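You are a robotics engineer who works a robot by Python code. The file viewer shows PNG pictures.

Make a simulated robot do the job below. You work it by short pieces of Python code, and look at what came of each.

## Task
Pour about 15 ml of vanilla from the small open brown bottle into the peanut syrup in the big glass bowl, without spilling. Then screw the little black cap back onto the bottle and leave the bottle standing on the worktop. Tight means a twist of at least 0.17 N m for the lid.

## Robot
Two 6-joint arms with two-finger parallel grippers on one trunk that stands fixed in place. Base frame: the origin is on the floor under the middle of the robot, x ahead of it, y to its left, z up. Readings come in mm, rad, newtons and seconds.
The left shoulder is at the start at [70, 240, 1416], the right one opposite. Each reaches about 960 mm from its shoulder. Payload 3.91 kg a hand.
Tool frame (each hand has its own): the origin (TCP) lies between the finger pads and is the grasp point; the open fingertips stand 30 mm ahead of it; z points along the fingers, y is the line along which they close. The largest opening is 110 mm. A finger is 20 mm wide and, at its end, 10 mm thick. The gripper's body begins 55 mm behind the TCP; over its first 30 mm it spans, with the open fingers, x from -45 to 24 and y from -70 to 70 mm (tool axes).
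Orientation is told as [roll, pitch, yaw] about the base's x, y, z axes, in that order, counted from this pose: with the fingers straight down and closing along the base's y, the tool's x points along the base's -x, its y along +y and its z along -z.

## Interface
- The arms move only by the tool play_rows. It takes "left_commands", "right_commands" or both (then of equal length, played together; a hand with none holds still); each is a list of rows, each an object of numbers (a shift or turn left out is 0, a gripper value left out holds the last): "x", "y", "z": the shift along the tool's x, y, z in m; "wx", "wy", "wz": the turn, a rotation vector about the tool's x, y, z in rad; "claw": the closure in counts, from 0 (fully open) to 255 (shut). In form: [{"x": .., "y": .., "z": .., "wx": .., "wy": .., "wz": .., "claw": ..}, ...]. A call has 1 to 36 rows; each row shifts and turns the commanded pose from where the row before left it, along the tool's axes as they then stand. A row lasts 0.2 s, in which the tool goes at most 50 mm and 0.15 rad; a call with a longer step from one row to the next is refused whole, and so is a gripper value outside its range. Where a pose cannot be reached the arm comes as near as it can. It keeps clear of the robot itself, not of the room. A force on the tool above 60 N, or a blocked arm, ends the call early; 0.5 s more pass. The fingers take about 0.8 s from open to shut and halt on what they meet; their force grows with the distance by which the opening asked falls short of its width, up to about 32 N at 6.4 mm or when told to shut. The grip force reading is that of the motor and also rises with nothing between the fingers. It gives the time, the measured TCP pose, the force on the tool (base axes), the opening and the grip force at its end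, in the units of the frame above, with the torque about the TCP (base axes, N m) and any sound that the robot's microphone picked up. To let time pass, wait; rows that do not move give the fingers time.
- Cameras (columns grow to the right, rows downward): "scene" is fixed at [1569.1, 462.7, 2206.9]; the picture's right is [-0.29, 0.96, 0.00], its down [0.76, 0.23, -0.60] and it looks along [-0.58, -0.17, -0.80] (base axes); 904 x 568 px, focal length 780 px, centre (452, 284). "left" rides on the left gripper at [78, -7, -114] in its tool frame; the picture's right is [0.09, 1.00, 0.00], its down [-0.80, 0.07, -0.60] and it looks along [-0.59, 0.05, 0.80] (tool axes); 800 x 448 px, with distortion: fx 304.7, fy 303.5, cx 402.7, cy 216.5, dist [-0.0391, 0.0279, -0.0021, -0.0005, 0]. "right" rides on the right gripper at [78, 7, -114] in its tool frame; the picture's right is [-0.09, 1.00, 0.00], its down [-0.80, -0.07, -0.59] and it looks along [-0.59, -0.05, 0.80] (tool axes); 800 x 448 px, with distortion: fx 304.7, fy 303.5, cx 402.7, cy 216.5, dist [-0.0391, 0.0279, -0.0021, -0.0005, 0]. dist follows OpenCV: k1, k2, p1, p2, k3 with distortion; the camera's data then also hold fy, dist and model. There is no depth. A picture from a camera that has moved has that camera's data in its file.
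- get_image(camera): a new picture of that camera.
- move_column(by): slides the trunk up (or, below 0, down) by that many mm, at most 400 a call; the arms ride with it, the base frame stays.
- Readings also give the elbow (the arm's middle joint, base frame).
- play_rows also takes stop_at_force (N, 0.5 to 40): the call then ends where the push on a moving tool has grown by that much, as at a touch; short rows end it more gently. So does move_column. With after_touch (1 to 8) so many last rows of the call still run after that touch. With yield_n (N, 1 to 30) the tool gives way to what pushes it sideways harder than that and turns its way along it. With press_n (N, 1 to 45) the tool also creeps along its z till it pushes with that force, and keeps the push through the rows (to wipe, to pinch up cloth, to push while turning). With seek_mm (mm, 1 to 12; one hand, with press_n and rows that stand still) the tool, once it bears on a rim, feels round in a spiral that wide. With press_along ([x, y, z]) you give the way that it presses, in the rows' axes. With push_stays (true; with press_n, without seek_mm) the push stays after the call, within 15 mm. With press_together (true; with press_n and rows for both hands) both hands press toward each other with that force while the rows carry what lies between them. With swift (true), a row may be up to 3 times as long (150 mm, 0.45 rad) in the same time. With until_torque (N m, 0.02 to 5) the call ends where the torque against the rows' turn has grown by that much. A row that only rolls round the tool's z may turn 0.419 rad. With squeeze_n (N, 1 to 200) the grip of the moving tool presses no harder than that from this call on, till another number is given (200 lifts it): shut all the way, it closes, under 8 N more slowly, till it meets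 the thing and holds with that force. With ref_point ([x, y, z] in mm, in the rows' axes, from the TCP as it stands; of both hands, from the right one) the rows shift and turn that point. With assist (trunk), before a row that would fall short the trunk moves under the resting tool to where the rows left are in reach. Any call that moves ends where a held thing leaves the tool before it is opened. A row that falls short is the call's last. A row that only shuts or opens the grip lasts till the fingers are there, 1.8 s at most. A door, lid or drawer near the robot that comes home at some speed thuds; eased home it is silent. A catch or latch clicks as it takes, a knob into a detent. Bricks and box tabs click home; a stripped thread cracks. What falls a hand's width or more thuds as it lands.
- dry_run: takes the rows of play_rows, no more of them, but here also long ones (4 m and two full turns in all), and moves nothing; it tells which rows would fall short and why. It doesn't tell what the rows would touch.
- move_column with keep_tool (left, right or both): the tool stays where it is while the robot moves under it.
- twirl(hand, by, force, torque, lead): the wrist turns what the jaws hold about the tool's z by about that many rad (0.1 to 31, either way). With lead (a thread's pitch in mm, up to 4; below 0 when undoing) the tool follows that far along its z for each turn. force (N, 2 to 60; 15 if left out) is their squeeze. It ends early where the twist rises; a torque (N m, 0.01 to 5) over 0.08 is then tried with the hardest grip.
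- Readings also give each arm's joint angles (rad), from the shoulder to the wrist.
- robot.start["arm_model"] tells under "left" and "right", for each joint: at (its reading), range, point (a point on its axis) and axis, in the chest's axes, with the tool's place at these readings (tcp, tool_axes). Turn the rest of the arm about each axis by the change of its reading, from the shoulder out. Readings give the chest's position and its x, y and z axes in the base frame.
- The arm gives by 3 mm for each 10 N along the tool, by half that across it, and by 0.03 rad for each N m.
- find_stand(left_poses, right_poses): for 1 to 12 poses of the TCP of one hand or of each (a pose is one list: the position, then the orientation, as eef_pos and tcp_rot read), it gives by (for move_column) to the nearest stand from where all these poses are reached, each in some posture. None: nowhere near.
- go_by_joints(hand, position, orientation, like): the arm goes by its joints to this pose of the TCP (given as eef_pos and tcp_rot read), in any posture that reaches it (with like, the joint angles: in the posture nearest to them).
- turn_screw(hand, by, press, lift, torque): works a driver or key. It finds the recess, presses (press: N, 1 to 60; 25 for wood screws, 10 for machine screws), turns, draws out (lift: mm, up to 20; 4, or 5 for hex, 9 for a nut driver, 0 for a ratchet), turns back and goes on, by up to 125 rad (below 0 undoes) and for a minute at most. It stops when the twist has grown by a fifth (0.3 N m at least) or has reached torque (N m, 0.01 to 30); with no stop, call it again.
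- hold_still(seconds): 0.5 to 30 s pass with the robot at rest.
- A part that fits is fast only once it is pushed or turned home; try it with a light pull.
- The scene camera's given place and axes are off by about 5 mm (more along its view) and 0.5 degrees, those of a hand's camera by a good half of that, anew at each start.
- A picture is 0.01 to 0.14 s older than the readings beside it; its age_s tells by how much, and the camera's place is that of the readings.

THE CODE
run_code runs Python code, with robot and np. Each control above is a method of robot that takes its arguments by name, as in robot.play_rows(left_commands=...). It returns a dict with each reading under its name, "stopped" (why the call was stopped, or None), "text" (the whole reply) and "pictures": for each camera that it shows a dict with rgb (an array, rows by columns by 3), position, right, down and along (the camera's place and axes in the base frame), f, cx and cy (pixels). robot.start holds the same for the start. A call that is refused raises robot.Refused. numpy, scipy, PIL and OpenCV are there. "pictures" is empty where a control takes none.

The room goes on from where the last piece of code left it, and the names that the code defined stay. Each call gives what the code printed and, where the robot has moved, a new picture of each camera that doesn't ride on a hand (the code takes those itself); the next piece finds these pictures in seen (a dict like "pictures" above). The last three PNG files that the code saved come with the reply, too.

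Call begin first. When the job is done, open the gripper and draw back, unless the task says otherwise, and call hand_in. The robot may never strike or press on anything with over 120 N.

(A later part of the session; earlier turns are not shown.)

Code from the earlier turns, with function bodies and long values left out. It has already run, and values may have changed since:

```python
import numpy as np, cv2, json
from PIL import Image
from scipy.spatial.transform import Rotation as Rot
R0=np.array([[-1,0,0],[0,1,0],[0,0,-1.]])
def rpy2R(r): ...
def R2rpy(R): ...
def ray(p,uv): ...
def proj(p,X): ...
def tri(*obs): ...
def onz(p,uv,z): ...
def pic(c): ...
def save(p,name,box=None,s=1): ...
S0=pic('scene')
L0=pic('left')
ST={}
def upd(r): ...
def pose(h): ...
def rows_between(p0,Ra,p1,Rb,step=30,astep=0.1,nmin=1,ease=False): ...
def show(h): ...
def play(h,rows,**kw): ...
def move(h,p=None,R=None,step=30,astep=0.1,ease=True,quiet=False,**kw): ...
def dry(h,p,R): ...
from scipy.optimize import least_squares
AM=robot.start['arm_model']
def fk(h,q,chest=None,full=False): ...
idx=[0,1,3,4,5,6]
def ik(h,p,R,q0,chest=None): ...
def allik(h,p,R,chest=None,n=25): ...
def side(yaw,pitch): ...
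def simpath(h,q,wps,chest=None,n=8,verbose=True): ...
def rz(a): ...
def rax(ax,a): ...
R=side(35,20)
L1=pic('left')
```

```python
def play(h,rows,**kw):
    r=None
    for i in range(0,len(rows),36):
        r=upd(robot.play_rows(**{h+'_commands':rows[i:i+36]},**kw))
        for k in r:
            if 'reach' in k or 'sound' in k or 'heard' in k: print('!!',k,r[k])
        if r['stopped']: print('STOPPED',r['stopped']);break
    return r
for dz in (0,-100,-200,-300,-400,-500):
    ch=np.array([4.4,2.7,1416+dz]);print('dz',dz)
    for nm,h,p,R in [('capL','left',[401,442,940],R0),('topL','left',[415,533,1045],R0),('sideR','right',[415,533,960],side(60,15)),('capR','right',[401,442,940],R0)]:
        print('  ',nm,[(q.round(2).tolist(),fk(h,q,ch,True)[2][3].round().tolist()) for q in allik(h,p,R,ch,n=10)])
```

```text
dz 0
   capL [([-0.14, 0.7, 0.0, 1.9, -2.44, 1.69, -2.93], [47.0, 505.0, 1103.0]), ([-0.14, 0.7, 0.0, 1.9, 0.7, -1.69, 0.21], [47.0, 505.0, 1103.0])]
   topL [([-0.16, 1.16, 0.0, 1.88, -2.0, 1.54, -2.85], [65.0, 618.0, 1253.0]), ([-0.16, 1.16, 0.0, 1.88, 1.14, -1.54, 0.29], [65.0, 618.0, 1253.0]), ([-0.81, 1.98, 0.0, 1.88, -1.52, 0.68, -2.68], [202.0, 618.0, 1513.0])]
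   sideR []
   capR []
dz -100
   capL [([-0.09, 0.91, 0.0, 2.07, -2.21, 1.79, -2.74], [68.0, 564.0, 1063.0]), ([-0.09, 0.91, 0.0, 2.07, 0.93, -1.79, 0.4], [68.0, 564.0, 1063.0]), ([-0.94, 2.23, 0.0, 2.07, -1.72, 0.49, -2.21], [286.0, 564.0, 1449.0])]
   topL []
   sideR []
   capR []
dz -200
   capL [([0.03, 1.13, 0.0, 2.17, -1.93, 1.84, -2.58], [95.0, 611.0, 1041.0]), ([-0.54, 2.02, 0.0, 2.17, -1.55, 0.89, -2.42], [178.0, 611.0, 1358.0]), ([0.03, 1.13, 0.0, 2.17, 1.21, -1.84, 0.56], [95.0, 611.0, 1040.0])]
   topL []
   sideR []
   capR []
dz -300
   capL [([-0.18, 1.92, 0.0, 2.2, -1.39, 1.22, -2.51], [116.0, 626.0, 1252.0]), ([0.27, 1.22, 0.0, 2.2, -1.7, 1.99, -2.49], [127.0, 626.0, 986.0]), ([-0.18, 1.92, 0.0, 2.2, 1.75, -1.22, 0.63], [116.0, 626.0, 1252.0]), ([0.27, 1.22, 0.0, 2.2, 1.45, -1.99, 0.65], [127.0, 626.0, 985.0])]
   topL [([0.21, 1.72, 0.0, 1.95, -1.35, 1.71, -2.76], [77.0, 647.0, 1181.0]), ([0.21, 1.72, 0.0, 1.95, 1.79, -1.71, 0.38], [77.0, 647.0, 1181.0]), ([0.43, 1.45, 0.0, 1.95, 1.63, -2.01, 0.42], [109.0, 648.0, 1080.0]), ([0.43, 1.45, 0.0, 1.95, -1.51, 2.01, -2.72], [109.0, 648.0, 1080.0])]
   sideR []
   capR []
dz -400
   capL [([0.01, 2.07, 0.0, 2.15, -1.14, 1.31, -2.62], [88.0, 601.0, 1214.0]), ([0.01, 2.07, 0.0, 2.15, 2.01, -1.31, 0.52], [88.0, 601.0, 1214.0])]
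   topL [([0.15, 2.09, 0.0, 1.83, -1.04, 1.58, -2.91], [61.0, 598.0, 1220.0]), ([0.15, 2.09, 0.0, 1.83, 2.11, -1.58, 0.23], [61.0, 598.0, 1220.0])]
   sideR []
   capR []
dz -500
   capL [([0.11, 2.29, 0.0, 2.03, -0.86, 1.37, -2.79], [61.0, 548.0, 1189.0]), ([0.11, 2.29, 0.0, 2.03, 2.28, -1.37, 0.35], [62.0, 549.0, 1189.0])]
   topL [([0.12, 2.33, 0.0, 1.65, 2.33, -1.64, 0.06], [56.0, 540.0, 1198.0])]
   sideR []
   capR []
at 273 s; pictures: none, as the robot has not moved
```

```python
print('board',[onz(S0,uv,945) for uv in [(353,397),(539,316),(662,491)]])
rg=np.array(AM['left']['range'])
def marg(q): return float(np.min(np.minimum(q-rg[:,0],rg[:,1]-q)[idx]))
for dz in (0,-100,-200):
  ch=np.array([4.4,2.7,1416+dz])
  for B in ([660,130],[700,90],[720,60]):
    print('dz',dz,B)
    for yaw in (50,70):
        s=allik('right',B+[962],side(yaw,12),ch,n=8)
        print('   R',yaw,[(q.round(2).tolist(),round(marg(q),2),fk('right',q,ch,True)[2][3].round().tolist()) for q in s])
    s=allik('left',B+[1030],R0,ch,n=8)
    print('   L',[(q.round(2).tolist(),round(marg(q),2)) for q in s])
```

```text
board [array([955.1,  87.9, 945. ]), array([680.8, 372.7, 945. ]), array([971.8, 652.5, 945. ])]
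dz 0 [660, 130]
   R 50 []
   R 70 [([0.42, -0.32, 0.0, 0.99, -2.02, 1.03, -1.61], 0.09, [249.0, -112.0, 1070.0]), ([0.42, -0.32, 0.0, 0.98, 1.12, -1.03, 1.54], 0.09, [249.0, -112.0, 1070.0])]
   L [([0.62, -0.22, 0.0, 1.33, -0.19, -1.96, 0.06], 0.05)]
dz 0 [700, 90]
   R 50 [([0.37, -0.32, 0.0, 1.07, -2.06, 0.72, -1.5], 0.09, [230.0, -112.0, 1061.0]), ([0.37, -0.32, 0.0, 1.07, 1.08, -0.72, 1.64], 0.09, [230.0, -112.0, 1061.0])]
   R 70 [([0.53, -0.23, 0.0, 0.85, -1.92, 1.04, -1.65], 0.17, [290.0, -144.0, 1084.0]), ([0.53, -0.23, 0.0, 0.85, 1.22, -1.04, 1.49], 0.17, [290.0, -144.0, 1084.0])]
   L [([0.74, -0.26, 0.0, 1.11, -0.2, -1.86, 0.12], 0.14)]
dz 0 [720, 60]
   R 50 [([0.42, -0.26, 0.0, 1.02, -1.99, 0.73, -1.51], 0.14, [249.0, -135.0, 1062.0]), ([0.42, -0.26, 0.0, 1.02, 1.15, -0.73, 1.63], 0.14, [249.0, -134.0, 1062.0])]
   R 70 [([0.59, -0.18, 0.0, 0.77, -1.86, 1.06, -1.69], 0.22, [311.0, -164.0, 1093.0]), ([0.59, -0.18, 0.0, 0.77, 1.29, -1.06, 1.46], 0.22, [311.0, -164.0, 1093.0])]
   L [([0.81, -0.29, 0.0, 0.96, -0.2, -1.79, 0.17], 0.11)]
dz -100 [660, 130]
   R 50 []
   R 70 [([0.41, -0.37, 0.0, 1.28, -2.2, 1.16, -1.33], 0.03, [240.0, -90.0, 974.0]), ([0.41, -0.37, 0.0, 1.27, 0.94, -1.16, 1.81], 0.03, [240.0, -90.0, 974.0])]
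   L []
dz -100 [700, 90]
   R 50 [([0.36, -0.37, 0.0, 1.35, -2.34, 0.86, -1.18], 0.03, [223.0, -89.0, 967.0]), ([0.36, -0.37, 0.0, 1.34, 0.8, -0.86, 1.96], 0.03, [223.0, -89.0, 967.0])]
   R 70 [([0.51, -0.27, 0.0, 1.16, -2.09, 1.15, -1.35], 0.13, [279.0, -128.0, 981.0]), ([0.51, -0.27, 0.0, 1.16, 1.05, -1.15, 1.79], 0.13, [279.0, -128.0, 981.0])]
   L []
dz -100 [720, 60]
   R 50 [([0.41, -0.3, 0.0, 1.31, -2.27, 0.87, -1.18], 0.1, [243.0, -116.0, 965.0]), ([0.41, -0.3, 0.0, 1.31, 0.87, -0.87, 1.97], 0.1, [243.0, -116.0, 965.0])]
   R 70 [([0.55, -0.21, 0.0, 1.11, -2.02, 1.16, -1.37], 0.19, [298.0, -153.0, 986.0]), ([0.55, -0.21, 0.0, 1.1, 1.12, -1.16, 1.77], 0.19, [298.0, -153.0, 986.0])]
   L [([0.9, -0.31, 0.0, 1.08, -0.21, -2.0, 0.16], 0.01)]
dz -200 [660, 130]
   R 50 []
   R 70 []
   L []
dz -200 [700, 90]
   R 50 []
   R 70 [([0.56, -0.31, 0.0, 1.36, -2.21, 1.27, -1.12], 0.09, [293.0, -114.0, 895.0]), ([0.56, -0.31, 0.0, 1.36, 0.94, -1.27, 2.02], 0.09, [293.0, -114.0, 895.0])]
   L []
dz -200 [720, 60]
   R 50 [([0.47, -0.35, 0.0, 1.49, -2.45, 1.02, -0.94], 0.05, [261.0, -99.0, 881.0]), ([0.47, -0.35, 0.0, 1.49, 0.69, -1.02, 2.2], 0.05, [261.0, -99.0, 881.0])]
   R 70 [([0.6, -0.24, 0.0, 1.31, -2.13, 1.26, -1.13], 0.16, [312.0, -142.0, 899.0]), ([0.6, -0.24, 0.0, 1.31, 1.01, -1.26, 2.01], 0.16, [312.0, -142.0, 899.0])]
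   L []
at 273 s; pictures: none, as the robot has not moved
```

```python
for yaw in (0,10,20,30):
    Rb=side(35,20);Rp=side(yaw,20)
    print(yaw)
    simpath('left',np.array([0.87,-0.05,0,1.03,2.33,0.92,0.79]),[([780,240,1200],side(30,20)),([700,120,1100],side((yaw+20)/2,20)),([700,90,1010],Rp),([700,90,962],Rp),(np.array([700,90,962])-80*Rp[:,2],Rp),(np.array([700,90,1100])-80*Rp[:,2],Rp)])
R=side(35,20)
for p in ([380,470,1200],[380,490,1130],[350,490,1060]):
    print(p,[(q.round(2).tolist(),fk('left',q,full=True)[2][3].round().tolist()) for q in allik('left',p,R)])
```

```text
0
[ 780.  240. 1200.] [ 0.58 -0.21  0.    1.54  2.35  1.04  0.53] err 0.0 jump 0.08 elbow [ 309.  157. 1093.]
[ 700.  120. 1100.] [ 0.24 -0.4   0.    1.7   2.56  0.72  0.17] err 1.7 jump 0.06 elbow [ 181.   81. 1055.]
[ 700.   90. 1010.] [ 0.19 -0.35  0.    1.52  2.77  0.49  0.03] err 0.0 jump 0.03 elbow [ 163.  102. 1041.]
[700.  90. 962.] [ 0.19 -0.31  0.    1.4   2.7   0.38  0.14] err 0.0 jump 0.02 elbow [ 162.  115. 1037.]
[625.  90. 989.] [-0.01 -0.4   0.    1.69  2.84  0.45 -0.1 ] err 0.0 jump 0.04 elbow [  86.   82. 1039.]
[ 625.   90. 1127.] [ 0.14 -0.4   0.    1.92  2.86  0.84 -0.17] err 43.0 jump 0.06 elbow [ 141.   81. 1045.]
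10
[ 780.  240. 1200.] [ 0.58 -0.21  0.    1.54  2.35  1.04  0.53] err 0.0 jump 0.08 elbow [ 309.  157. 1093.]
[ 700.  120. 1100.] [ 0.26 -0.4   0.    1.67  2.46  0.72  0.28] err 11.3 jump 0.07 elbow [ 186.   81. 1057.]
[ 700.   90. 1010.] [ 0.2  -0.4   0.    1.48  2.34  0.51  0.43] err 10.4 jump 0.03 elbow [ 165.   81. 1051.]
[700.  90. 962.] [ 0.2  -0.37  0.    1.36  2.18  0.43  0.64] err 0.0 jump 0.03 elbow [ 166.   94. 1046.]
[626.  77. 989.] [ 0.01 -0.4   0.    1.63  2.59  0.39  0.19] err 28.4 jump 0.07 elbow [  94.   81. 1039.]
[ 626.   77. 1127.] [ 0.13 -0.4   0.    1.91  2.86  0.79 -0.1 ] err 60.9 jump 0.09 elbow [ 138.   81. 1045.]
20
[ 780.  240. 1200.] [ 0.58 -0.21  0.    1.54  2.35  1.04  0.53] err 0.0 jump 0.08 elbow [ 309.  157. 1093.]
[ 700.  120. 1100.] [ 0.27 -0.4   0.    1.64  2.36  0.73  0.39] err 20.5 jump 0.06 elbow [ 191.   81. 1058.]
[ 700.   90. 1010.] [ 0.23 -0.4   0.    1.42  2.08  0.56  0.73] err 21.1 jump 0.06 elbow [ 177.   81. 1054.]
[700.  90. 962.] [ 0.23 -0.4   0.    1.29  1.84  0.54  1.  ] err 17.9 jump 0.03 elbow [ 177.   81. 1054.]
[629.  64. 989.] [ 0.05 -0.4   0.    1.55  2.25  0.38  0.57] err 55.6 jump 0.07 elbow [ 108.   81. 1041.]
[ 629.   64. 1127.] [ 0.14 -0.4   0.    1.88  2.81  0.76 -0.  ] err 88.4 jump 0.13 elbow [ 142.   81. 1045.]
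30
[ 780.  240. 1200.] [ 0.58 -0.21  0.    1.54  2.35  1.04  0.53] err 0.0 jump 0.08 elbow [ 309.  157. 1093.]
[ 700.  120. 1100.] [ 0.29 -0.4   0.    1.61  2.26  0.76  0.5 ] err 29.3 jump 0.05 elbow [ 197.   81. 1061.]
[ 700.   90. 1010.] [ 0.28 -0.4   0.    1.33  1.86  0.66  1.  ] err 35.9 jump 0.07 elbow [ 195.   81. 1060.]
[700.  90. 962.] [ 0.29 -0.4   0.    1.19  1.66  0.67  1.24] err 34.0 jump 0.03 elbow [ 196.   81. 1060.]
[635.  52. 989.] [ 0.1  -0.4   0.    1.44  1.88  0.44  0.99] err 80.5 jump 0.04 elbow [ 129.   81. 1043.]
[ 635.   52. 1127.] [ 0.18 -0.4   0.    1.81  2.65  0.76  0.19] err 115.4 jump 0.15 elbow [ 158.   81. 1049.]
[380, 470, 1200] []
[380, 490, 1130] [([-0.78, 1.29, 0.0, 2.42, 2.68, 1.38, 1.84], [4.0, 635.0, 1321.0]), ([-0.78, 1.29, 0.0, 2.42, -0.46, -1.38, -1.3], [4.0, 635.0, 1321.0])]
[350, 490, 1060] [([-0.79, 0.92, 0.0, 2.31, 2.47, 1.14, 1.68], [-92.0, 568.0, 1227.0]), ([-0.79, 0.92, 0.0, 2.31, -0.68, -1.14, -1.46], [-91.0, 568.0, 1227.0])]
at 273 s; pictures: none, as the robot has not moved
```

```python
R=side(40,20)
q0=np.array(ST['left_joint angles'])
for p in ([480,540,1200],[520,480,1220],[450,560,1170]):
    for q in allik('left',p,R):
        print(p,q.round(2))
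        if q[4]>0:
            print([fk('left',q0+(q-q0)*t)[0].round().tolist() for t in np.linspace(0,1,7)])
```

```text
[480, 540, 1200] [-0.33  1.28  0.    2.28 -0.09 -1.36 -1.58]
[480, 540, 1200] [-0.69  1.87  0.    2.28 -0.01 -1.39 -0.91]
[520, 480, 1220] [-0.84  2.45  0.    2.28 -2.86  1.42  2.72]
[520, 480, 1220] [ 0.05  0.7   0.    2.28 -0.22 -1.48 -2.22]
[520, 480, 1220] [-0.84  2.44  0.    2.28  0.27 -1.42 -0.43]
[[387.0, 446.0, 1243.0], [390.0, 499.0, 1233.0], [399.0, 541.0, 1238.0], [421.0, 562.0, 1248.0], [453.0, 560.0, 1255.0], [490.0, 532.0, 1247.0], [520.0, 480.0, 1220.0]]
at 273 s; pictures: none, as the robot has not moved
```

```python
for p in ([560,460,1150],[600,430,1190],[540,440,1130]):
    for q in allik('left',p,R):
        if q[4]>0:
            print(p,q.round(2))
            print([fk('left',q0+(q-q0)*t)[0].round().tolist() for t in np.linspace(0,1,7)])
            print([fk('left',q0+(q-q0)*t)[1][:,2].round(2).tolist() for t in np.linspace(0,1,7)])
```

```text
[560, 460, 1150] [0.06 0.44 0.   2.1  2.73 1.27 0.82]
[[387.0, 446.0, 1243.0], [444.0, 338.0, 1247.0], [498.0, 284.0, 1308.0], [547.0, 309.0, 1367.0], [582.0, 386.0, 1364.0], [590.0, 454.0, 1281.0], [560.0, 460.0, 1150.0]]
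[[0.0, -0.0, -1.0], [0.26, -0.58, -0.77], [0.51, -0.83, -0.24], [0.73, -0.62, 0.28], [0.88, -0.11, 0.45], [0.9, 0.39, 0.19], [0.72, 0.6, -0.34]]
[600, 430, 1190] [0.23 0.29 0.   2.07 2.68 1.33 0.65]
[[387.0, 446.0, 1243.0], [453.0, 336.0, 1255.0], [511.0, 283.0, 1331.0], [559.0, 314.0, 1401.0], [594.0, 392.0, 1402.0], [611.0, 449.0, 1318.0], [600.0, 430.0, 1190.0]]
[[0.0, -0.0, -1.0], [0.29, -0.59, -0.75], [0.54, -0.83, -0.16], [0.72, -0.57, 0.38], [0.84, -0.02, 0.55], [0.85, 0.47, 0.24], [0.72, 0.6, -0.34]]
[540, 440, 1130] [-0.01  0.37  0.    2.14  2.65  1.24  0.82]
[[387.0, 446.0, 1243.0], [441.0, 336.0, 1240.0], [492.0, 278.0, 1296.0], [539.0, 298.0, 1350.0], [572.0, 371.0, 1345.0], [575.0, 436.0, 1260.0], [540.0, 440.0, 1130.0]]
[[0.0, -0.0, -1.0], [0.25, -0.58, -0.78], [0.5, -0.83, -0.25], [0.72, -0.64, 0.27], [0.89, -0.12, 0.45], [0.9, 0.38, 0.19], [0.72, 0.6, -0.34]]
at 273 s; pictures: none, as the robot has not moved
```

```python
r=upd(robot.go_by_joints(hand='left',position=[560,460,1150],orientation=R2rpy(side(40,20)).tolist(),like=[0.06,0.44,0,2.1,2.73,1.27,0.82]))
show('left')
RG=side(35,20)
simpath('left',np.array(ST['left_joint angles']),[([450,490,1105],RG),([350,480,1085],RG),([335,477,1010],RG)])
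L2=pic('left');save(L2,'l.png')
```

```text
Traceback (most recent call last):
  File "code15", line 2, in <module>
    r=upd(robot.go_by_joints(hand='left',position=[560,460,1150],orientation=R2rpy(side(40,20)).tolist(),like=[0.06,0.44,0,2.1,2.73,1.27,0.82]))
          ~~~~~~~~~~~~~~~~~~^^^^^^^^^^^^^^^^^^^^^^^^^^^^^^^^^^^^^^^^^^^^^^^^^^^^^^^^^^^^^^^^^^^^^^^^^^^^^^^^^^^^^^^^^^^^^^^^^^^^^^^^^^^^^^^^^^^
Refused: it found no way there; nothing moved
at 273 s; pictures: scene
```

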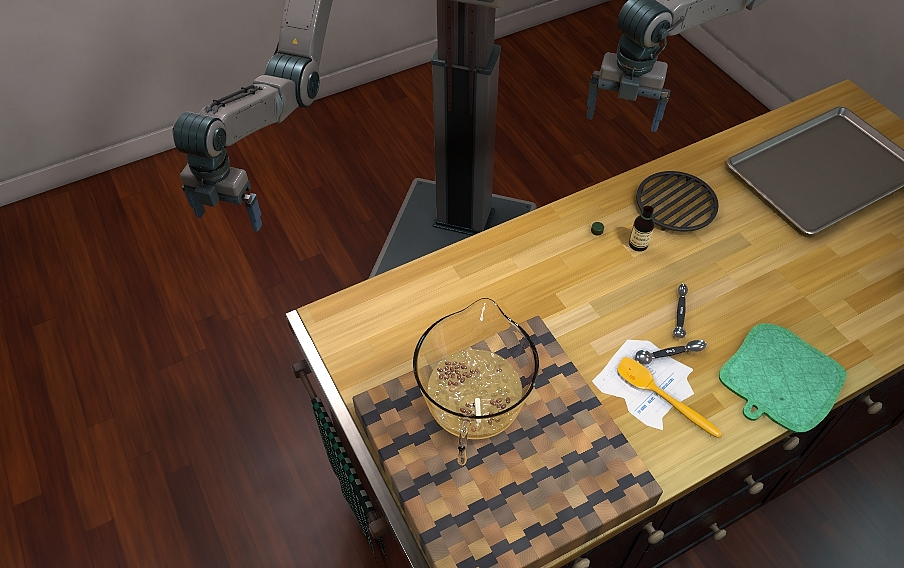

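```python
def goq(h,q):
    P,Rr=fk(h,q);Rr=Rot.from_matrix(Rr).as_matrix()
    r=upd(robot.go_by_joints(hand=h,position=P.tolist(),orientation=R2rpy(Rr).tolist(),like=[float(x) for x in q]));show(h);return r
q1=np.array([0.06,0.44,0,2.1,2.73,1.27,0.82])
for t in (0.35,0.75,1):
    goq('left',q0+(q1-q0)*t)
RG=side(35,20)
simpath('left',np.array(ST['left_joint angles']),[([450,490,1105],RG),([350,480,1085],RG),([335,477,1010],RG)])
L2=pic('left');save(L2,'l.png')
```

```text
left t 277.4 pos [504.1, 283.5, 1315.2] rot [-1.388, -0.149, 0.544] F [0.3, 0.6, -0.7] T [0.03, -0.01, 0.03] w 109.9 gf 0.0 q [-0.443, 1.974, 0.0, 2.194, 0.96, 0.492, 1.955] stop None
Traceback (most recent call last):
  File "code16", line 7, in <module>
    goq('left',q0+(q1-q0)*t)
    ~~~^^^^^^^^^^^^^^^^^^^^^
  File "code16", line 4, in goq
    r=upd(robot.go_by_joints(hand=h,position=P.tolist(),orientation=R2rpy(Rr).tolist(),like=[float(x) for x in q]));show(h);return r
          ~~~~~~~~~~~~~~~~~~^^^^^^^^^^^^^^^^^^^^^^^^^^^^^^^^^^^^^^^^^^^^^^^^^^^^^^^^^^^^^^^^^^^^^^^^^^^^^^^^^^^^^^
Refused: it found no way there; nothing moved
at 277 s; pictures: scene
```

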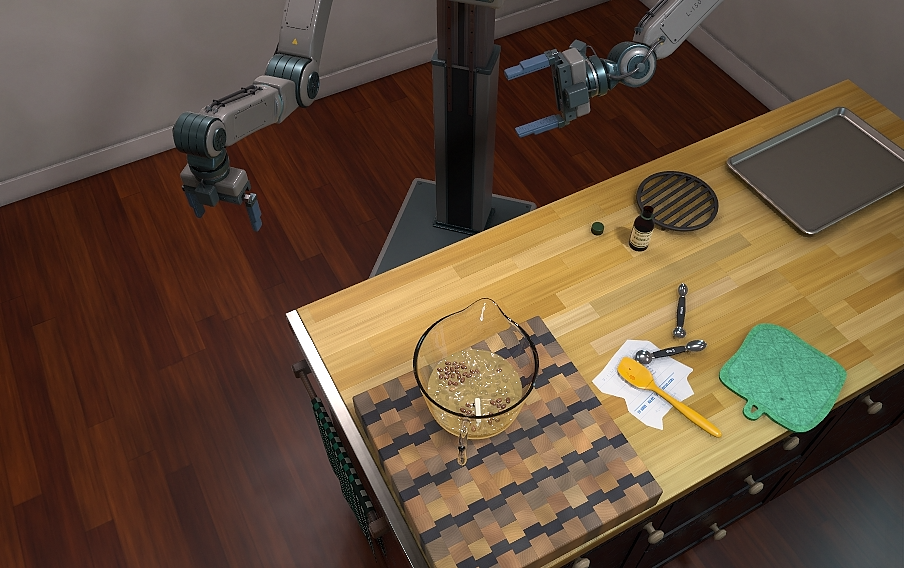

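```python
def dev(h,qa,qb):
    P=np.array([fk(h,qa+(qb-qa)*t)[0] for t in np.linspace(0,1,15)]);a,b=P[0],P[-1];u=(b-a)/np.linalg.norm(b-a)
    t=np.clip((P-a)@u,0,np.linalg.norm(b-a));return round(np.linalg.norm(P-a-np.outer(t,u),axis=1).max()),round(min(a[2],b[2])-P[:,2].min()),P[:,2].min().round()
qc=np.array(ST['left_joint angles'])
for p,R in (([560,460,1150],side(40,20)),([450,490,1105],RG),([380,490,1130],RG),([600,430,1190],side(40,20)),([750,380,1230],side(40,20))):
    for q in allik('left',p,R): print(p,q.round(2),dev('left',qc,q))
print(robot.find_stand(left_poses=[[560,460,1150]+R2rpy(side(40,20)).tolist(),[415,533,962]+R2rpy(RG).tolist()])['text'])
```

```text
Traceback (most recent call last):
  File "code17", line 6, in <module>
    for p,R in (([560,460,1150],side(40,20)),([450,490,1105],RG),([380,490,1130],RG),([600,430,1190],side(40,20)),([750,380,1230],side(40,20))):
                                                             ^^
NameError: name 'RG' is not defined
at 277 s; pictures: none, as the robot has not moved
```

```python
RG=side(35,20)
for p,R in (([560,460,1150],side(40,20)),([450,490,1105],RG),([380,490,1130],RG),([600,430,1190],side(40,20)),([750,380,1230],side(40,20))):
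    for q in allik('left',p,R): print(p,q.round(2),dev('left',qc,q))
print(robot.find_stand(left_poses=[[560,460,1150]+R2rpy(side(40,20)).tolist(),[415,533,962]+R2rpy(RG).tolist()])['text'])
```

```text
[560, 460, 1150] [0.06 0.45 0.   2.11 2.73 1.27 0.83] (187, 0, np.float64(1150.0))
[560, 460, 1150] [ 0.06  0.45  0.    2.11 -0.41 -1.27 -2.31] (40, 0, np.float64(1150.0))
[450, 490, 1105] [-0.41  0.84  0.    2.26  2.74  1.17  1.33] (115, 0, np.float64(1105.0))
[450, 490, 1105] [-0.41  0.85  0.    2.26 -0.4  -1.17 -1.82] (48, 0, np.float64(1105.0))
[380, 490, 1130] [-0.81  1.35  0.    2.43  2.68  1.4   1.9 ] (59, 0, np.float64(1130.0))
[380, 490, 1130] [-0.81  1.34  0.    2.43 -0.46 -1.4  -1.24] (91, 25, np.float64(1105.0))
[600, 430, 1190] [0.23 0.3  0.   2.07 2.68 1.33 0.65] (208, 0, np.float64(1190.0))
[600, 430, 1190] [ 0.23  0.3   0.    2.07 -0.46 -1.33 -2.49] (46, 0, np.float64(1190.0))
[750, 380, 1230] [0.6  0.06 0.   1.64 2.5  1.21 0.57] (282, 0, np.float64(1230.0))
[750, 380, 1230] [ 0.6   0.06  0.    1.64 -0.64 -1.21 -2.57] (158, 6, np.float64(1224.0))
by: 0.0
at 277 s; pictures: scene
```

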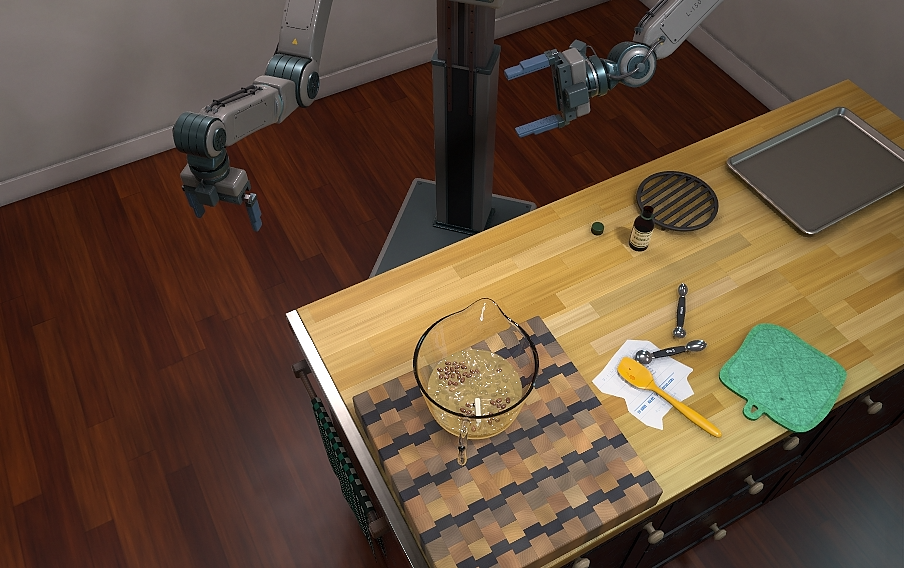

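```python
r=upd(robot.go_by_joints(hand='left',position=[380,490,1130],orientation=R2rpy(RG).tolist(),like=[-0.81,1.35,0,2.43,2.68,1.4,1.9]))
show('left')
simpath('left',np.array(ST['left_joint angles']),[([350,480,1085],RG),([335,477,1010],RG)])
L2=pic('left');save(L2,'l.png')
```

```text
left t 280.4 pos [380.1, 490.1, 1129.3] rot [0.004, 1.221, -2.529] F [0.0, 0.6, 0.4] T [0.0, 0.05, -0.02] w 109.9 gf 0.1 q [-0.833, 1.374, 0.0, 2.433, 2.679, 1.417, 1.934] stop None
[ 350.  480. 1085.] [-0.8   1.    0.    2.38  2.51  1.23  1.69] err 0.0 jump 0.07 elbow [ -76.  585. 1245.]
[ 335.  477. 1010.] [-0.76  0.69  0.    2.21  2.34  0.97  1.61] err 0.0 jump 0.05 elbow [-135.  501. 1172.]
at 280 s; pictures: scene, l.png
```

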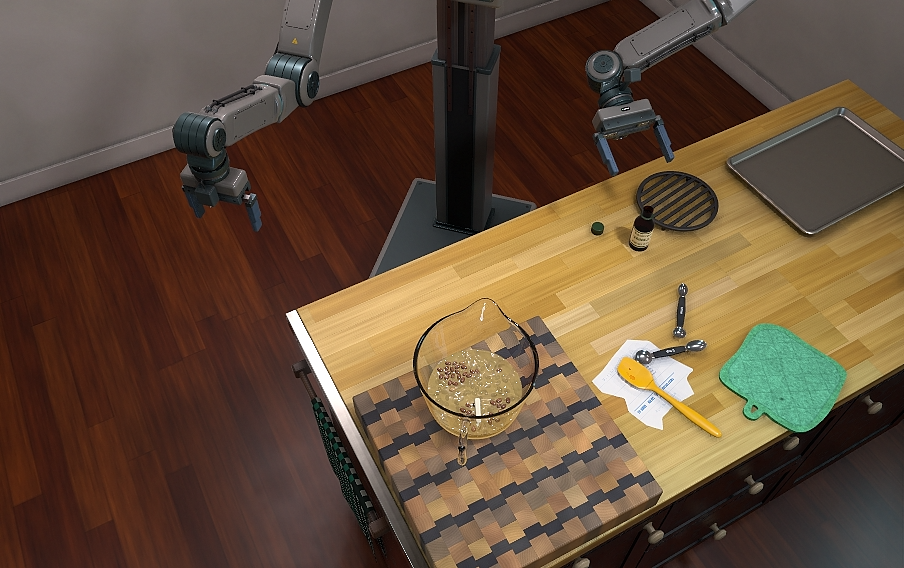

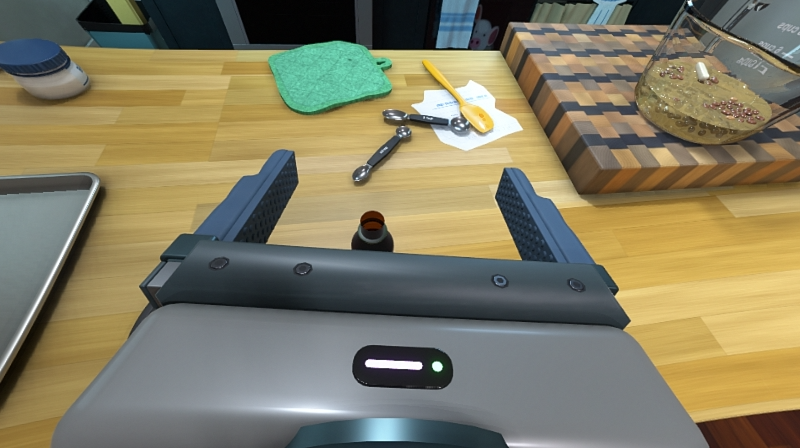

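```python
move('left',[345,480,1085],RG)
L3=pic('left')
move('left',[335,477,1005],RG)
L4=pic('left');save(L4,'l.png');save(L4,'l2.png',(320,60,480,260),5)
save(L3,'l3.png',(320,100,480,260),5)
```

```text
left t 281.4 pos [345.8, 479.1, 1086.8] rot [-0.004, 1.219, -2.53] F [0.0, -0.4, -0.8] T [-0.01, -0.02, 0.0] w 109.9 gf 0.0 q [-0.831, 1.025, 0.0, 2.395, 2.499, 1.253, 1.724] stop None
left t 283.8 pos [335.1, 478.2, 1004.1] rot [0.006, 1.224, -2.53] F [0.4, 0.1, -0.4] T [0.01, 0.01, -0.03] w 109.9 gf 0.1 q [-0.768, 0.679, 0.0, 2.197, 2.309, 0.955, 1.625] stop None
at 284 s; pictures: scene, l.png, l2.png, l3.png
```

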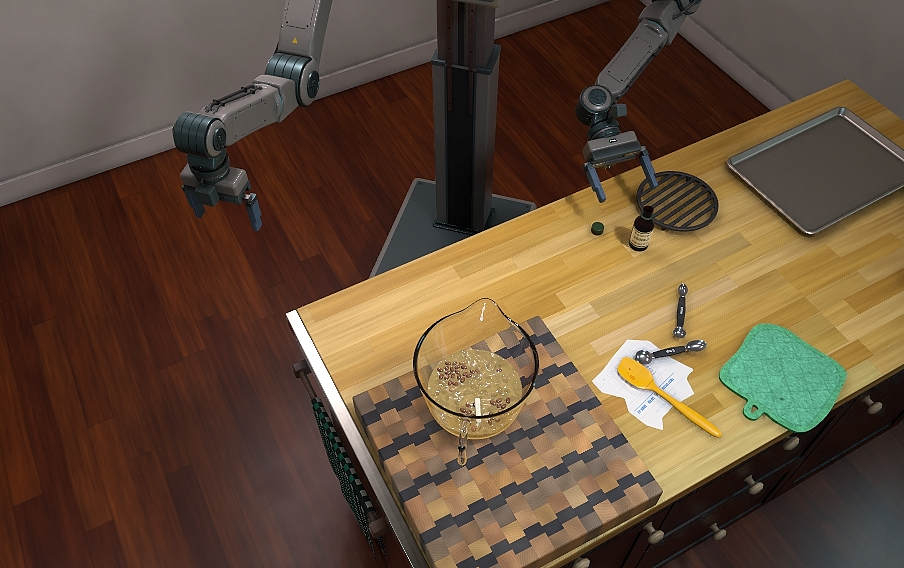

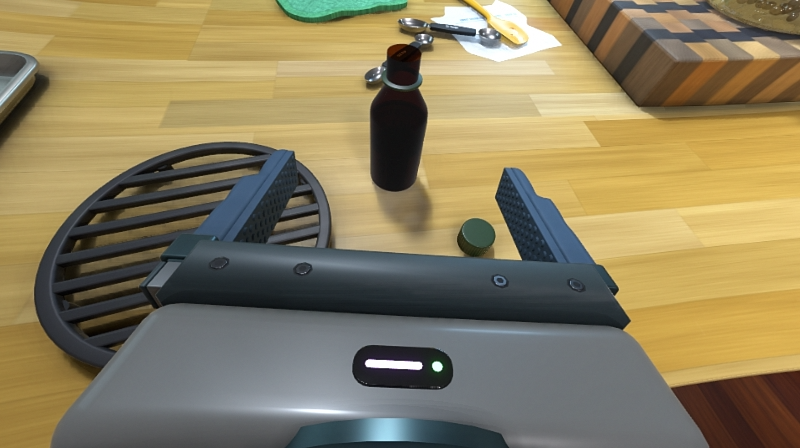

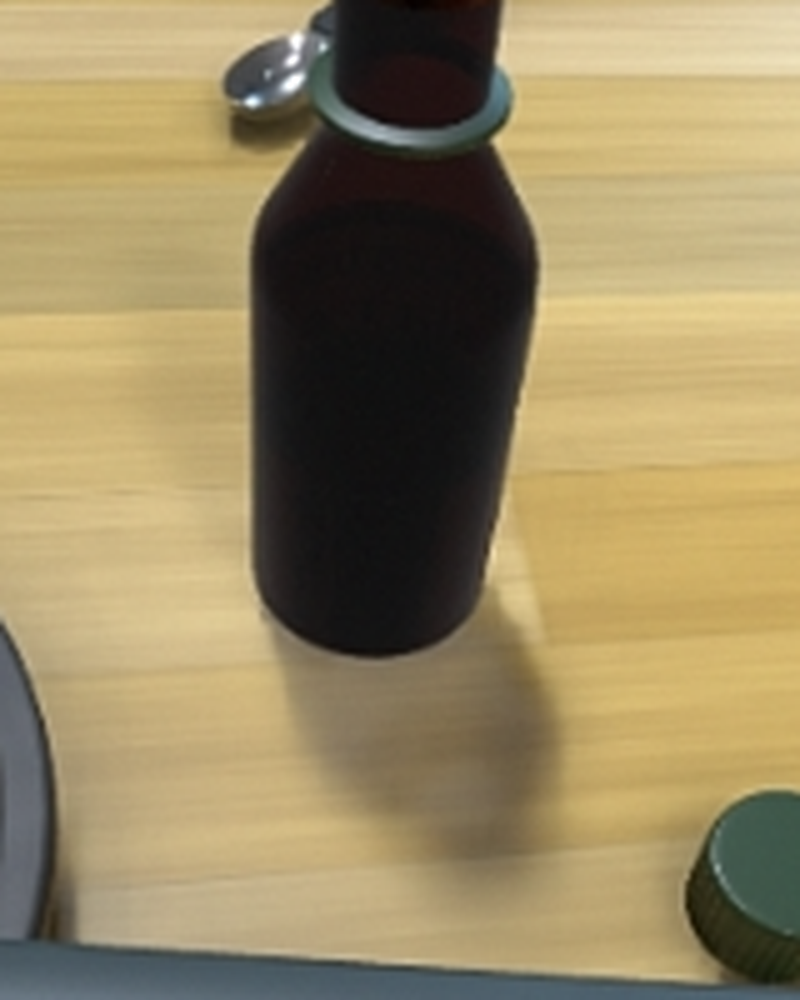

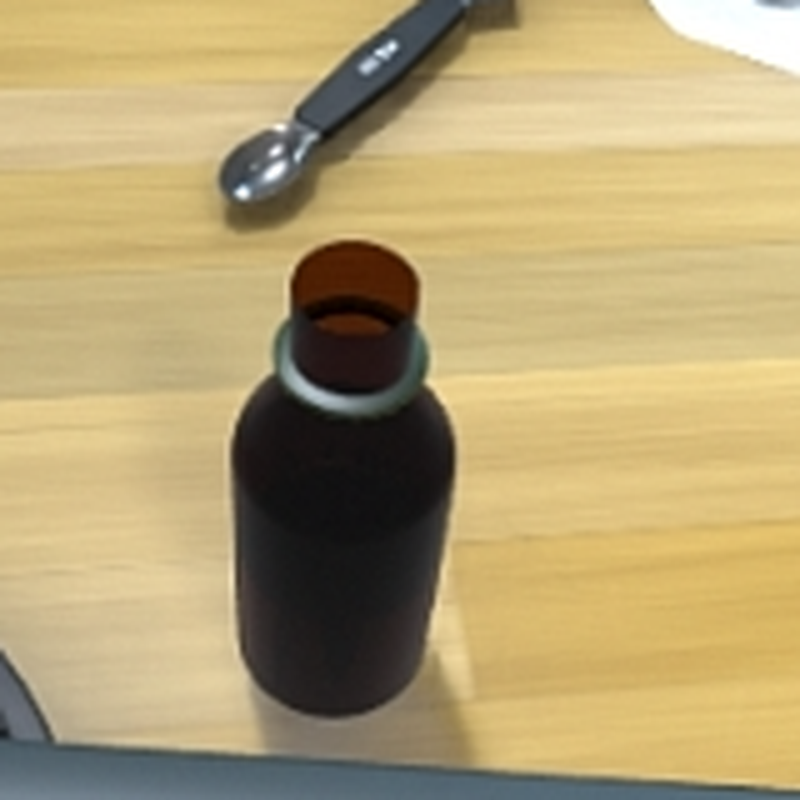

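```python
def avgpic(c,n=8):
    ps=[pic(c) for i in range(n)];p=dict(ps[0]);p['rgb']=np.mean([x['rgb'] for x in ps],0);return p
A4=avgpic('left',8)
def bright(a,g=5): return np.clip(np.array(a,float)*g,0,255).astype(np.uint8)
save(bright(A4['rgb'],5),'b.png',(345,30,455,200),6)
save(L4,'l2.png',(345,30,455,200),6)
print(tri((L3,(320+355/5,100+286/5)),(L2,(372.5,218.5)),(L4,(404,52.5)),(L1,(280+705.5/3.5,423/3.5)),(L0,(493.5,95.5))))
print(tri((L4,(478,232)),(L1,(280+424/3.5,279/3.5)),(L0,(426,64))))
```

```text
(array([ 415.7,  537.3, 1024.5]), [1.4, 2.6, 2.1, 1.6, 3.3])
(array([401.5, 446.4, 928.4]), [3.7, 0.9, 3.1])
at 284 s; pictures: b.png, l2.png
```

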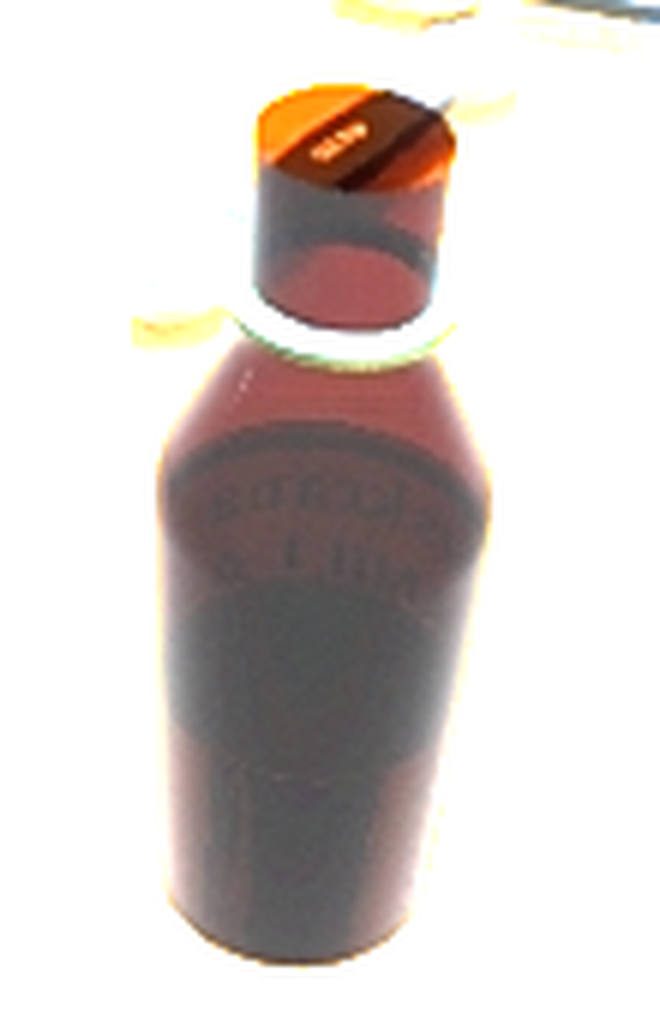

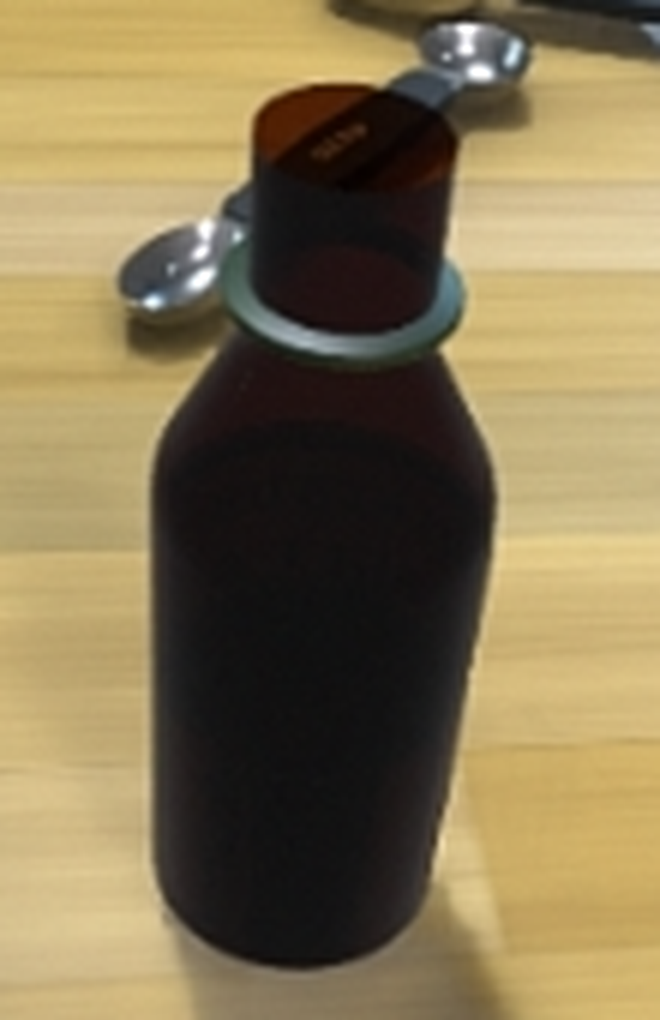

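```python
def circ(c,r,n=(0,0,1),N=120):
    n=np.array(n,float);n/=np.linalg.norm(n);a=np.cross(n,[1,0.1,0]);a/=np.linalg.norm(a);b=np.cross(n,a);t=np.linspace(0,2*np.pi,N)
    return np.array(c)+r*(np.outer(np.cos(t),a)+np.outer(np.sin(t),b))
def overlay(p,curves,name,box,s,gain=1):
    im=np.array(Image.fromarray(bright(p['rgb'],gain)).crop(box).resize((int((box[2]-box[0])*s),int((box[3]-box[1])*s)),Image.BICUBIC))
    for C in curves:
        uv=(proj(p,C)+0.5-np.array(box[:2]))*s-0.5
        for u in uv: cv2.circle(im,(int(round(u[0])),int(round(u[1]))),1,(0,255,255),-1)
    Image.fromarray(im).save(name)
def z2p(pts,box,s): return (np.array(pts,float)+.5)/s-.5+np.array(box[:2])
def cres(p,pts,c,r,n=(0,0,1)):
    n=np.array(n,float);out=[]
    for uv in pts:
        o,d=ray(p,uv);X=o+d*((np.array(c)-o)@n)/(d@n);out.append(np.linalg.norm(X-c)-r)
    return out
def sres(p,pts,c,r,n=(0,0,1)):
    out=[]
    for uv in pts:
        o,d=ray(p,uv);m=np.cross(d,n);m/=np.linalg.norm(m);out.append(abs((np.array(c)-o)@m)-r)
    return out
b4=(345,30);b3=(320,100)
m4=z2p([(252,132),(350,83),(459,146),(350,192),(290,96),(425,103)],b4,6)
m3=z2p([(290,285),(355,239),(421,289),(355,335)],b3,5)
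base4=z2p([(300,969),(200,942),(390,940)],b4,6);base3=z2p([(335,717),(270,698),(395,696)],b3,5)
s4=z2p([(151,520),(151,700),(151,850),(494,540),(464,700),(438,850)],b4,6);s3=z2p([(232,470),(236,620),(455,480),(436,620)],b3,5)
def f(x):
    cx,cy,zt,rn,zb,R=x
    return np.r_[cres(L4,m4,[cx,cy,zt],rn),cres(L3,m3,[cx,cy,zt],rn),cres(L4,base4,[cx,cy,zb],R),cres(L3,base3,[cx,cy,zb],R),sres(L4,s4,[cx,cy,0],R),sres(L3,s3,[cx,cy,0],R)]
s=least_squares(f,[415,537,1025,11,912,21]);print(s.x.round(2),np.abs(s.fun).max())
cx,cy,zt,rn,zb,Rb_=s.x
lv=z2p([(315,580),(310,777),(200,608),(420,612),(200,742),(410,752)],b4,6)
s2=least_squares(lambda x:cres(L4,lv,[cx,cy,x[0]],x[1]),[965,19]);print('level',s2.x,s2.fun.round(1))
overlay(A4,[circ([cx,cy,zt],rn),circ([cx,cy,zb],Rb_),circ([cx,cy,s2.x[0]],s2.x[1]),circ([cx,cy,zb+78],Rb_),circ([cx,cy,zt-18],rn+3)],'b.png',(345,30,455,200),6,4)
```

```text
[ 415.84  539.56 1023.54   10.32  916.93   20.66] 1.2992810714897232
level [953.03903557  18.91968028] [-0.5 -0.2 -0.2  0.8  0.6 -0.5]
at 284 s; pictures: b.png
```

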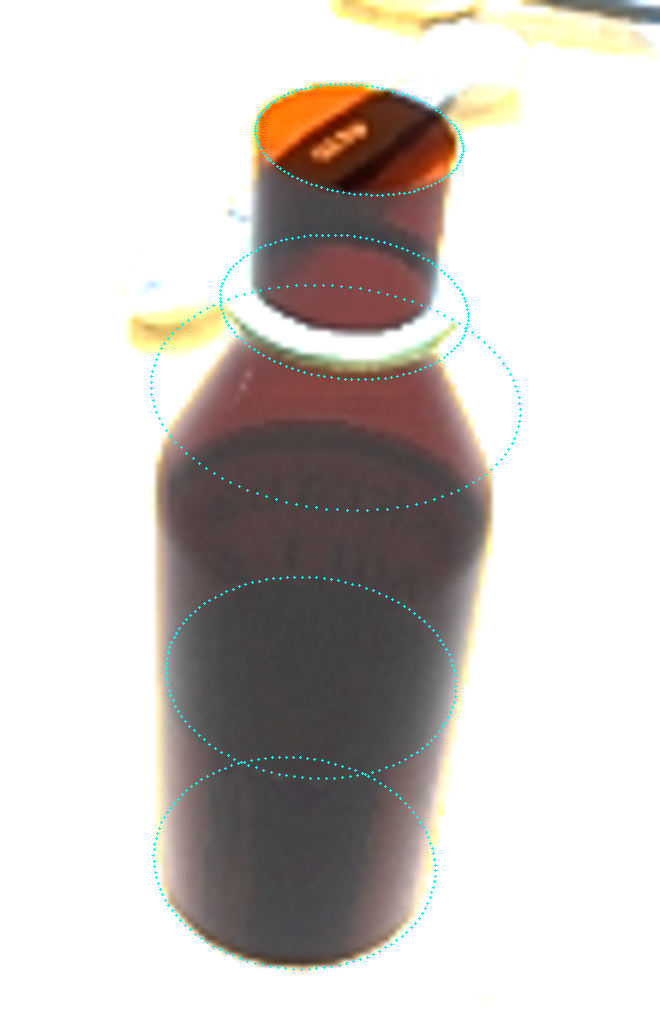

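```python
def still(t=0.6): return upd(robot.hold_still(seconds=t))
def spic(c,n=3):
    still();p=avgpic(c,n)
    if c!='scene': p['tcp']=pose(c)
    p['rgb']=p['rgb'];return p
def save(p,name,box=None,s=1,g=1):
    im=Image.fromarray(bright(p['rgb'] if isinstance(p,dict) else p,g))
    if box: im=im.crop(box)
    if s!=1: im=im.resize((int(im.width*s),int(im.height*s)),Image.LANCZOS)
    im.save(name)
V1=spic('left');show('left')
P,Rr=V1['tcp']
pts=[P+Rr@np.array([x,y,30]) for x in(-10,10) for y in(-55,55,-65,65)]
overlay(V1,[np.array(pts)],'a.png',(230,120,570,260),4)
print((Rr.T@(V1['position']-P)).round(1))
move('left',[335,477,1060],side(35,25));V2=spic('left')
move('left',[375,500,1075],side(35,30));V3=spic('left')
save(V2,'v2.png',(280,20,560,260),4);save(V3,'v3.png',(280,20,560,260),4)
```

```text
left t 284.4 pos [335.2, 478.2, 1004.1] rot [0.006, 1.224, -2.53] F [0.1, 0.3, 0.3] T [0.0, 0.0, 0.0] w 109.9 gf 0.2 q [-0.768, 0.679, 0.0, 2.197, 2.311, 0.955, 1.625] stop None
[  80.5   -7.6 -114. ]
left t 285.5 pos [334.7, 476.0, 1061.0] rot [0.003, 1.14, -2.522] F [0.1, 0.1, 0.2] T [-0.01, 0.0, 0.03] w 109.9 gf 0.0 q [-0.834, 0.963, 0.0, 2.372, 2.548, 1.199, 1.677] stop None
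left t 287.1 pos [374.6, 498.6, 1074.2] rot [-0.01, 1.039, -2.541] F [0.8, 0.4, -0.3] T [0.04, -0.02, 0.02] w 109.9 gf 0.1 q [-0.789, 1.26, 0.0, 2.349, 2.829, 1.253, 1.808] stop None
at 288 s; pictures: scene, a.png, v2.png, v3.png
```

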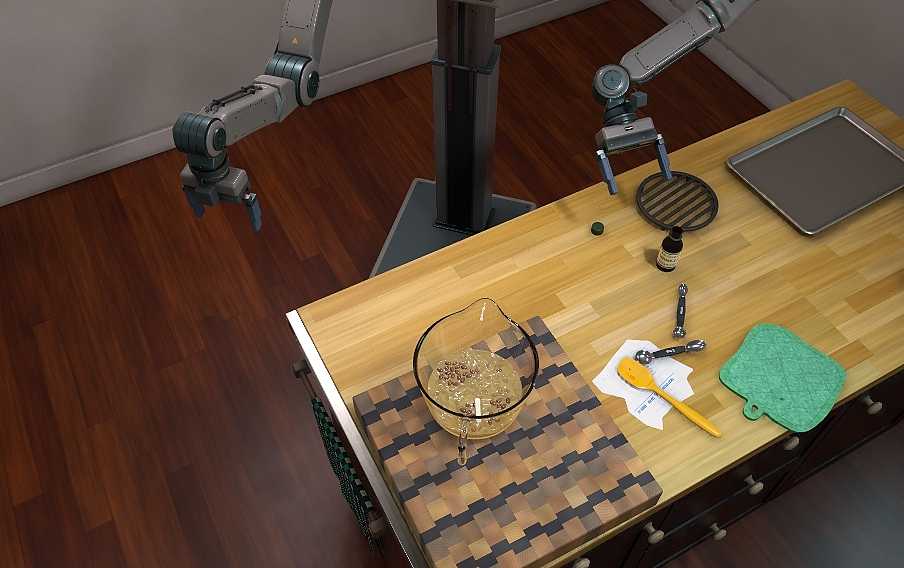

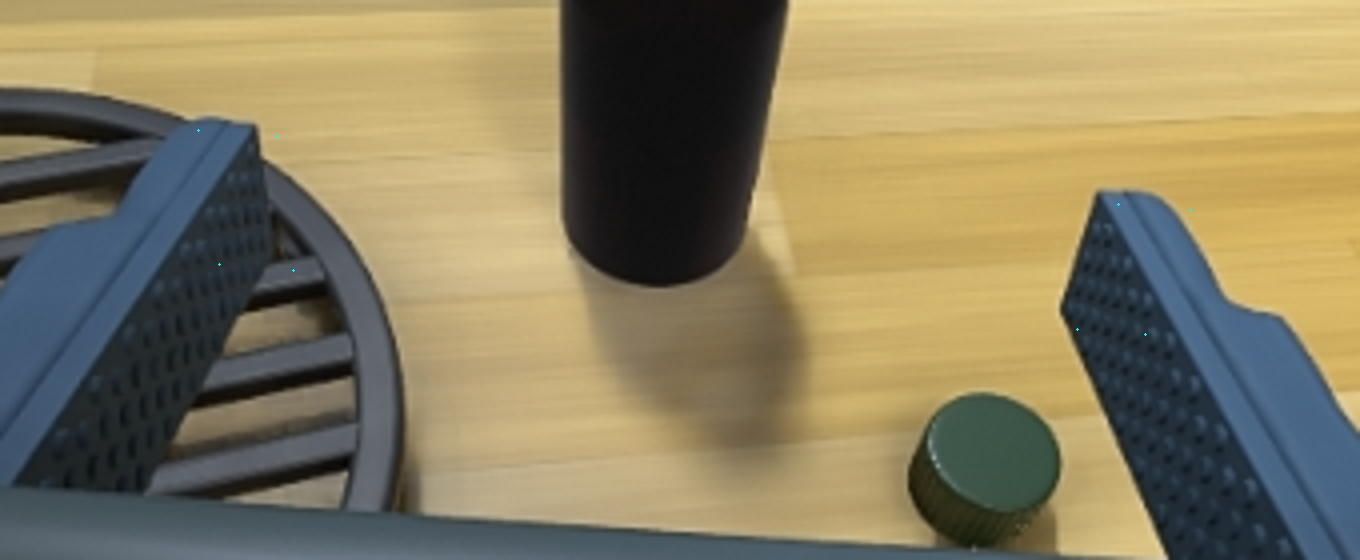

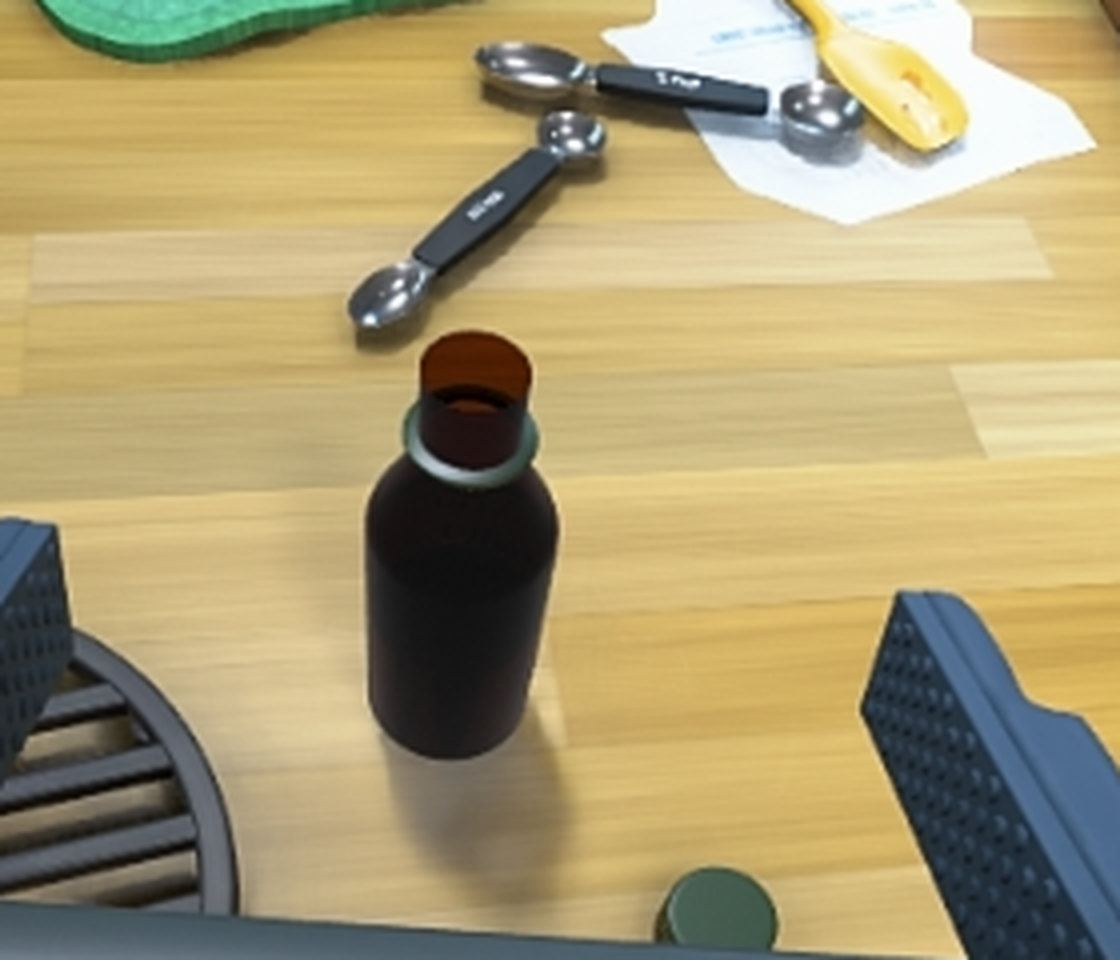

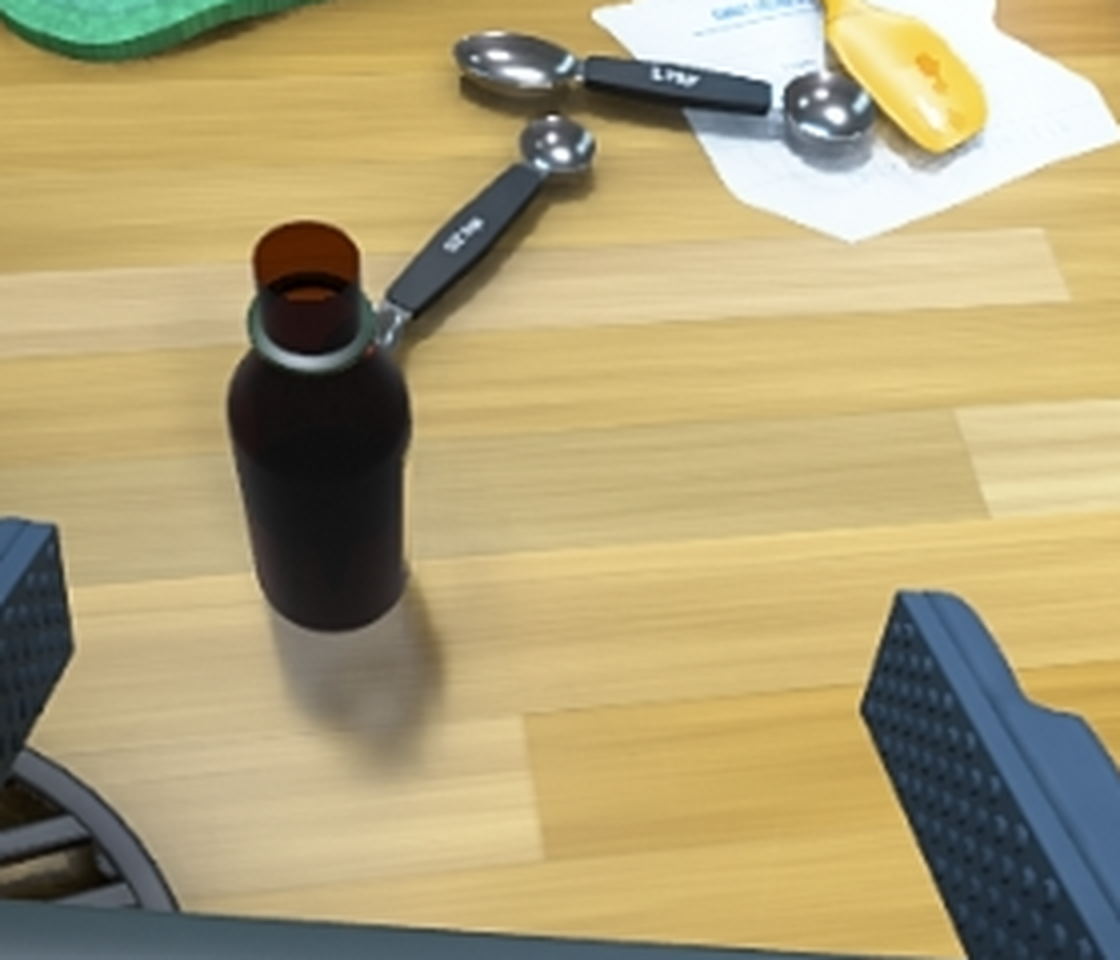

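```python
Sa=spic('scene');still(3);Sb=spic('scene');V3b=spic('left')
print(np.abs(Sa['rgb']-Sb['rgb'])[215:280,645:690].max())
save(Sb,'s.png',(560,160,760,340),5);save(V3b,'l.png');save(V3b,'b.png',(320,60,400,190),7,4)
print(onz(Sb,(665,264),914))
```

```text
2.6666666666666856
[450.7 595.9 914. ]
at 293 s; pictures: scene, s.png, l.png, b.png
```

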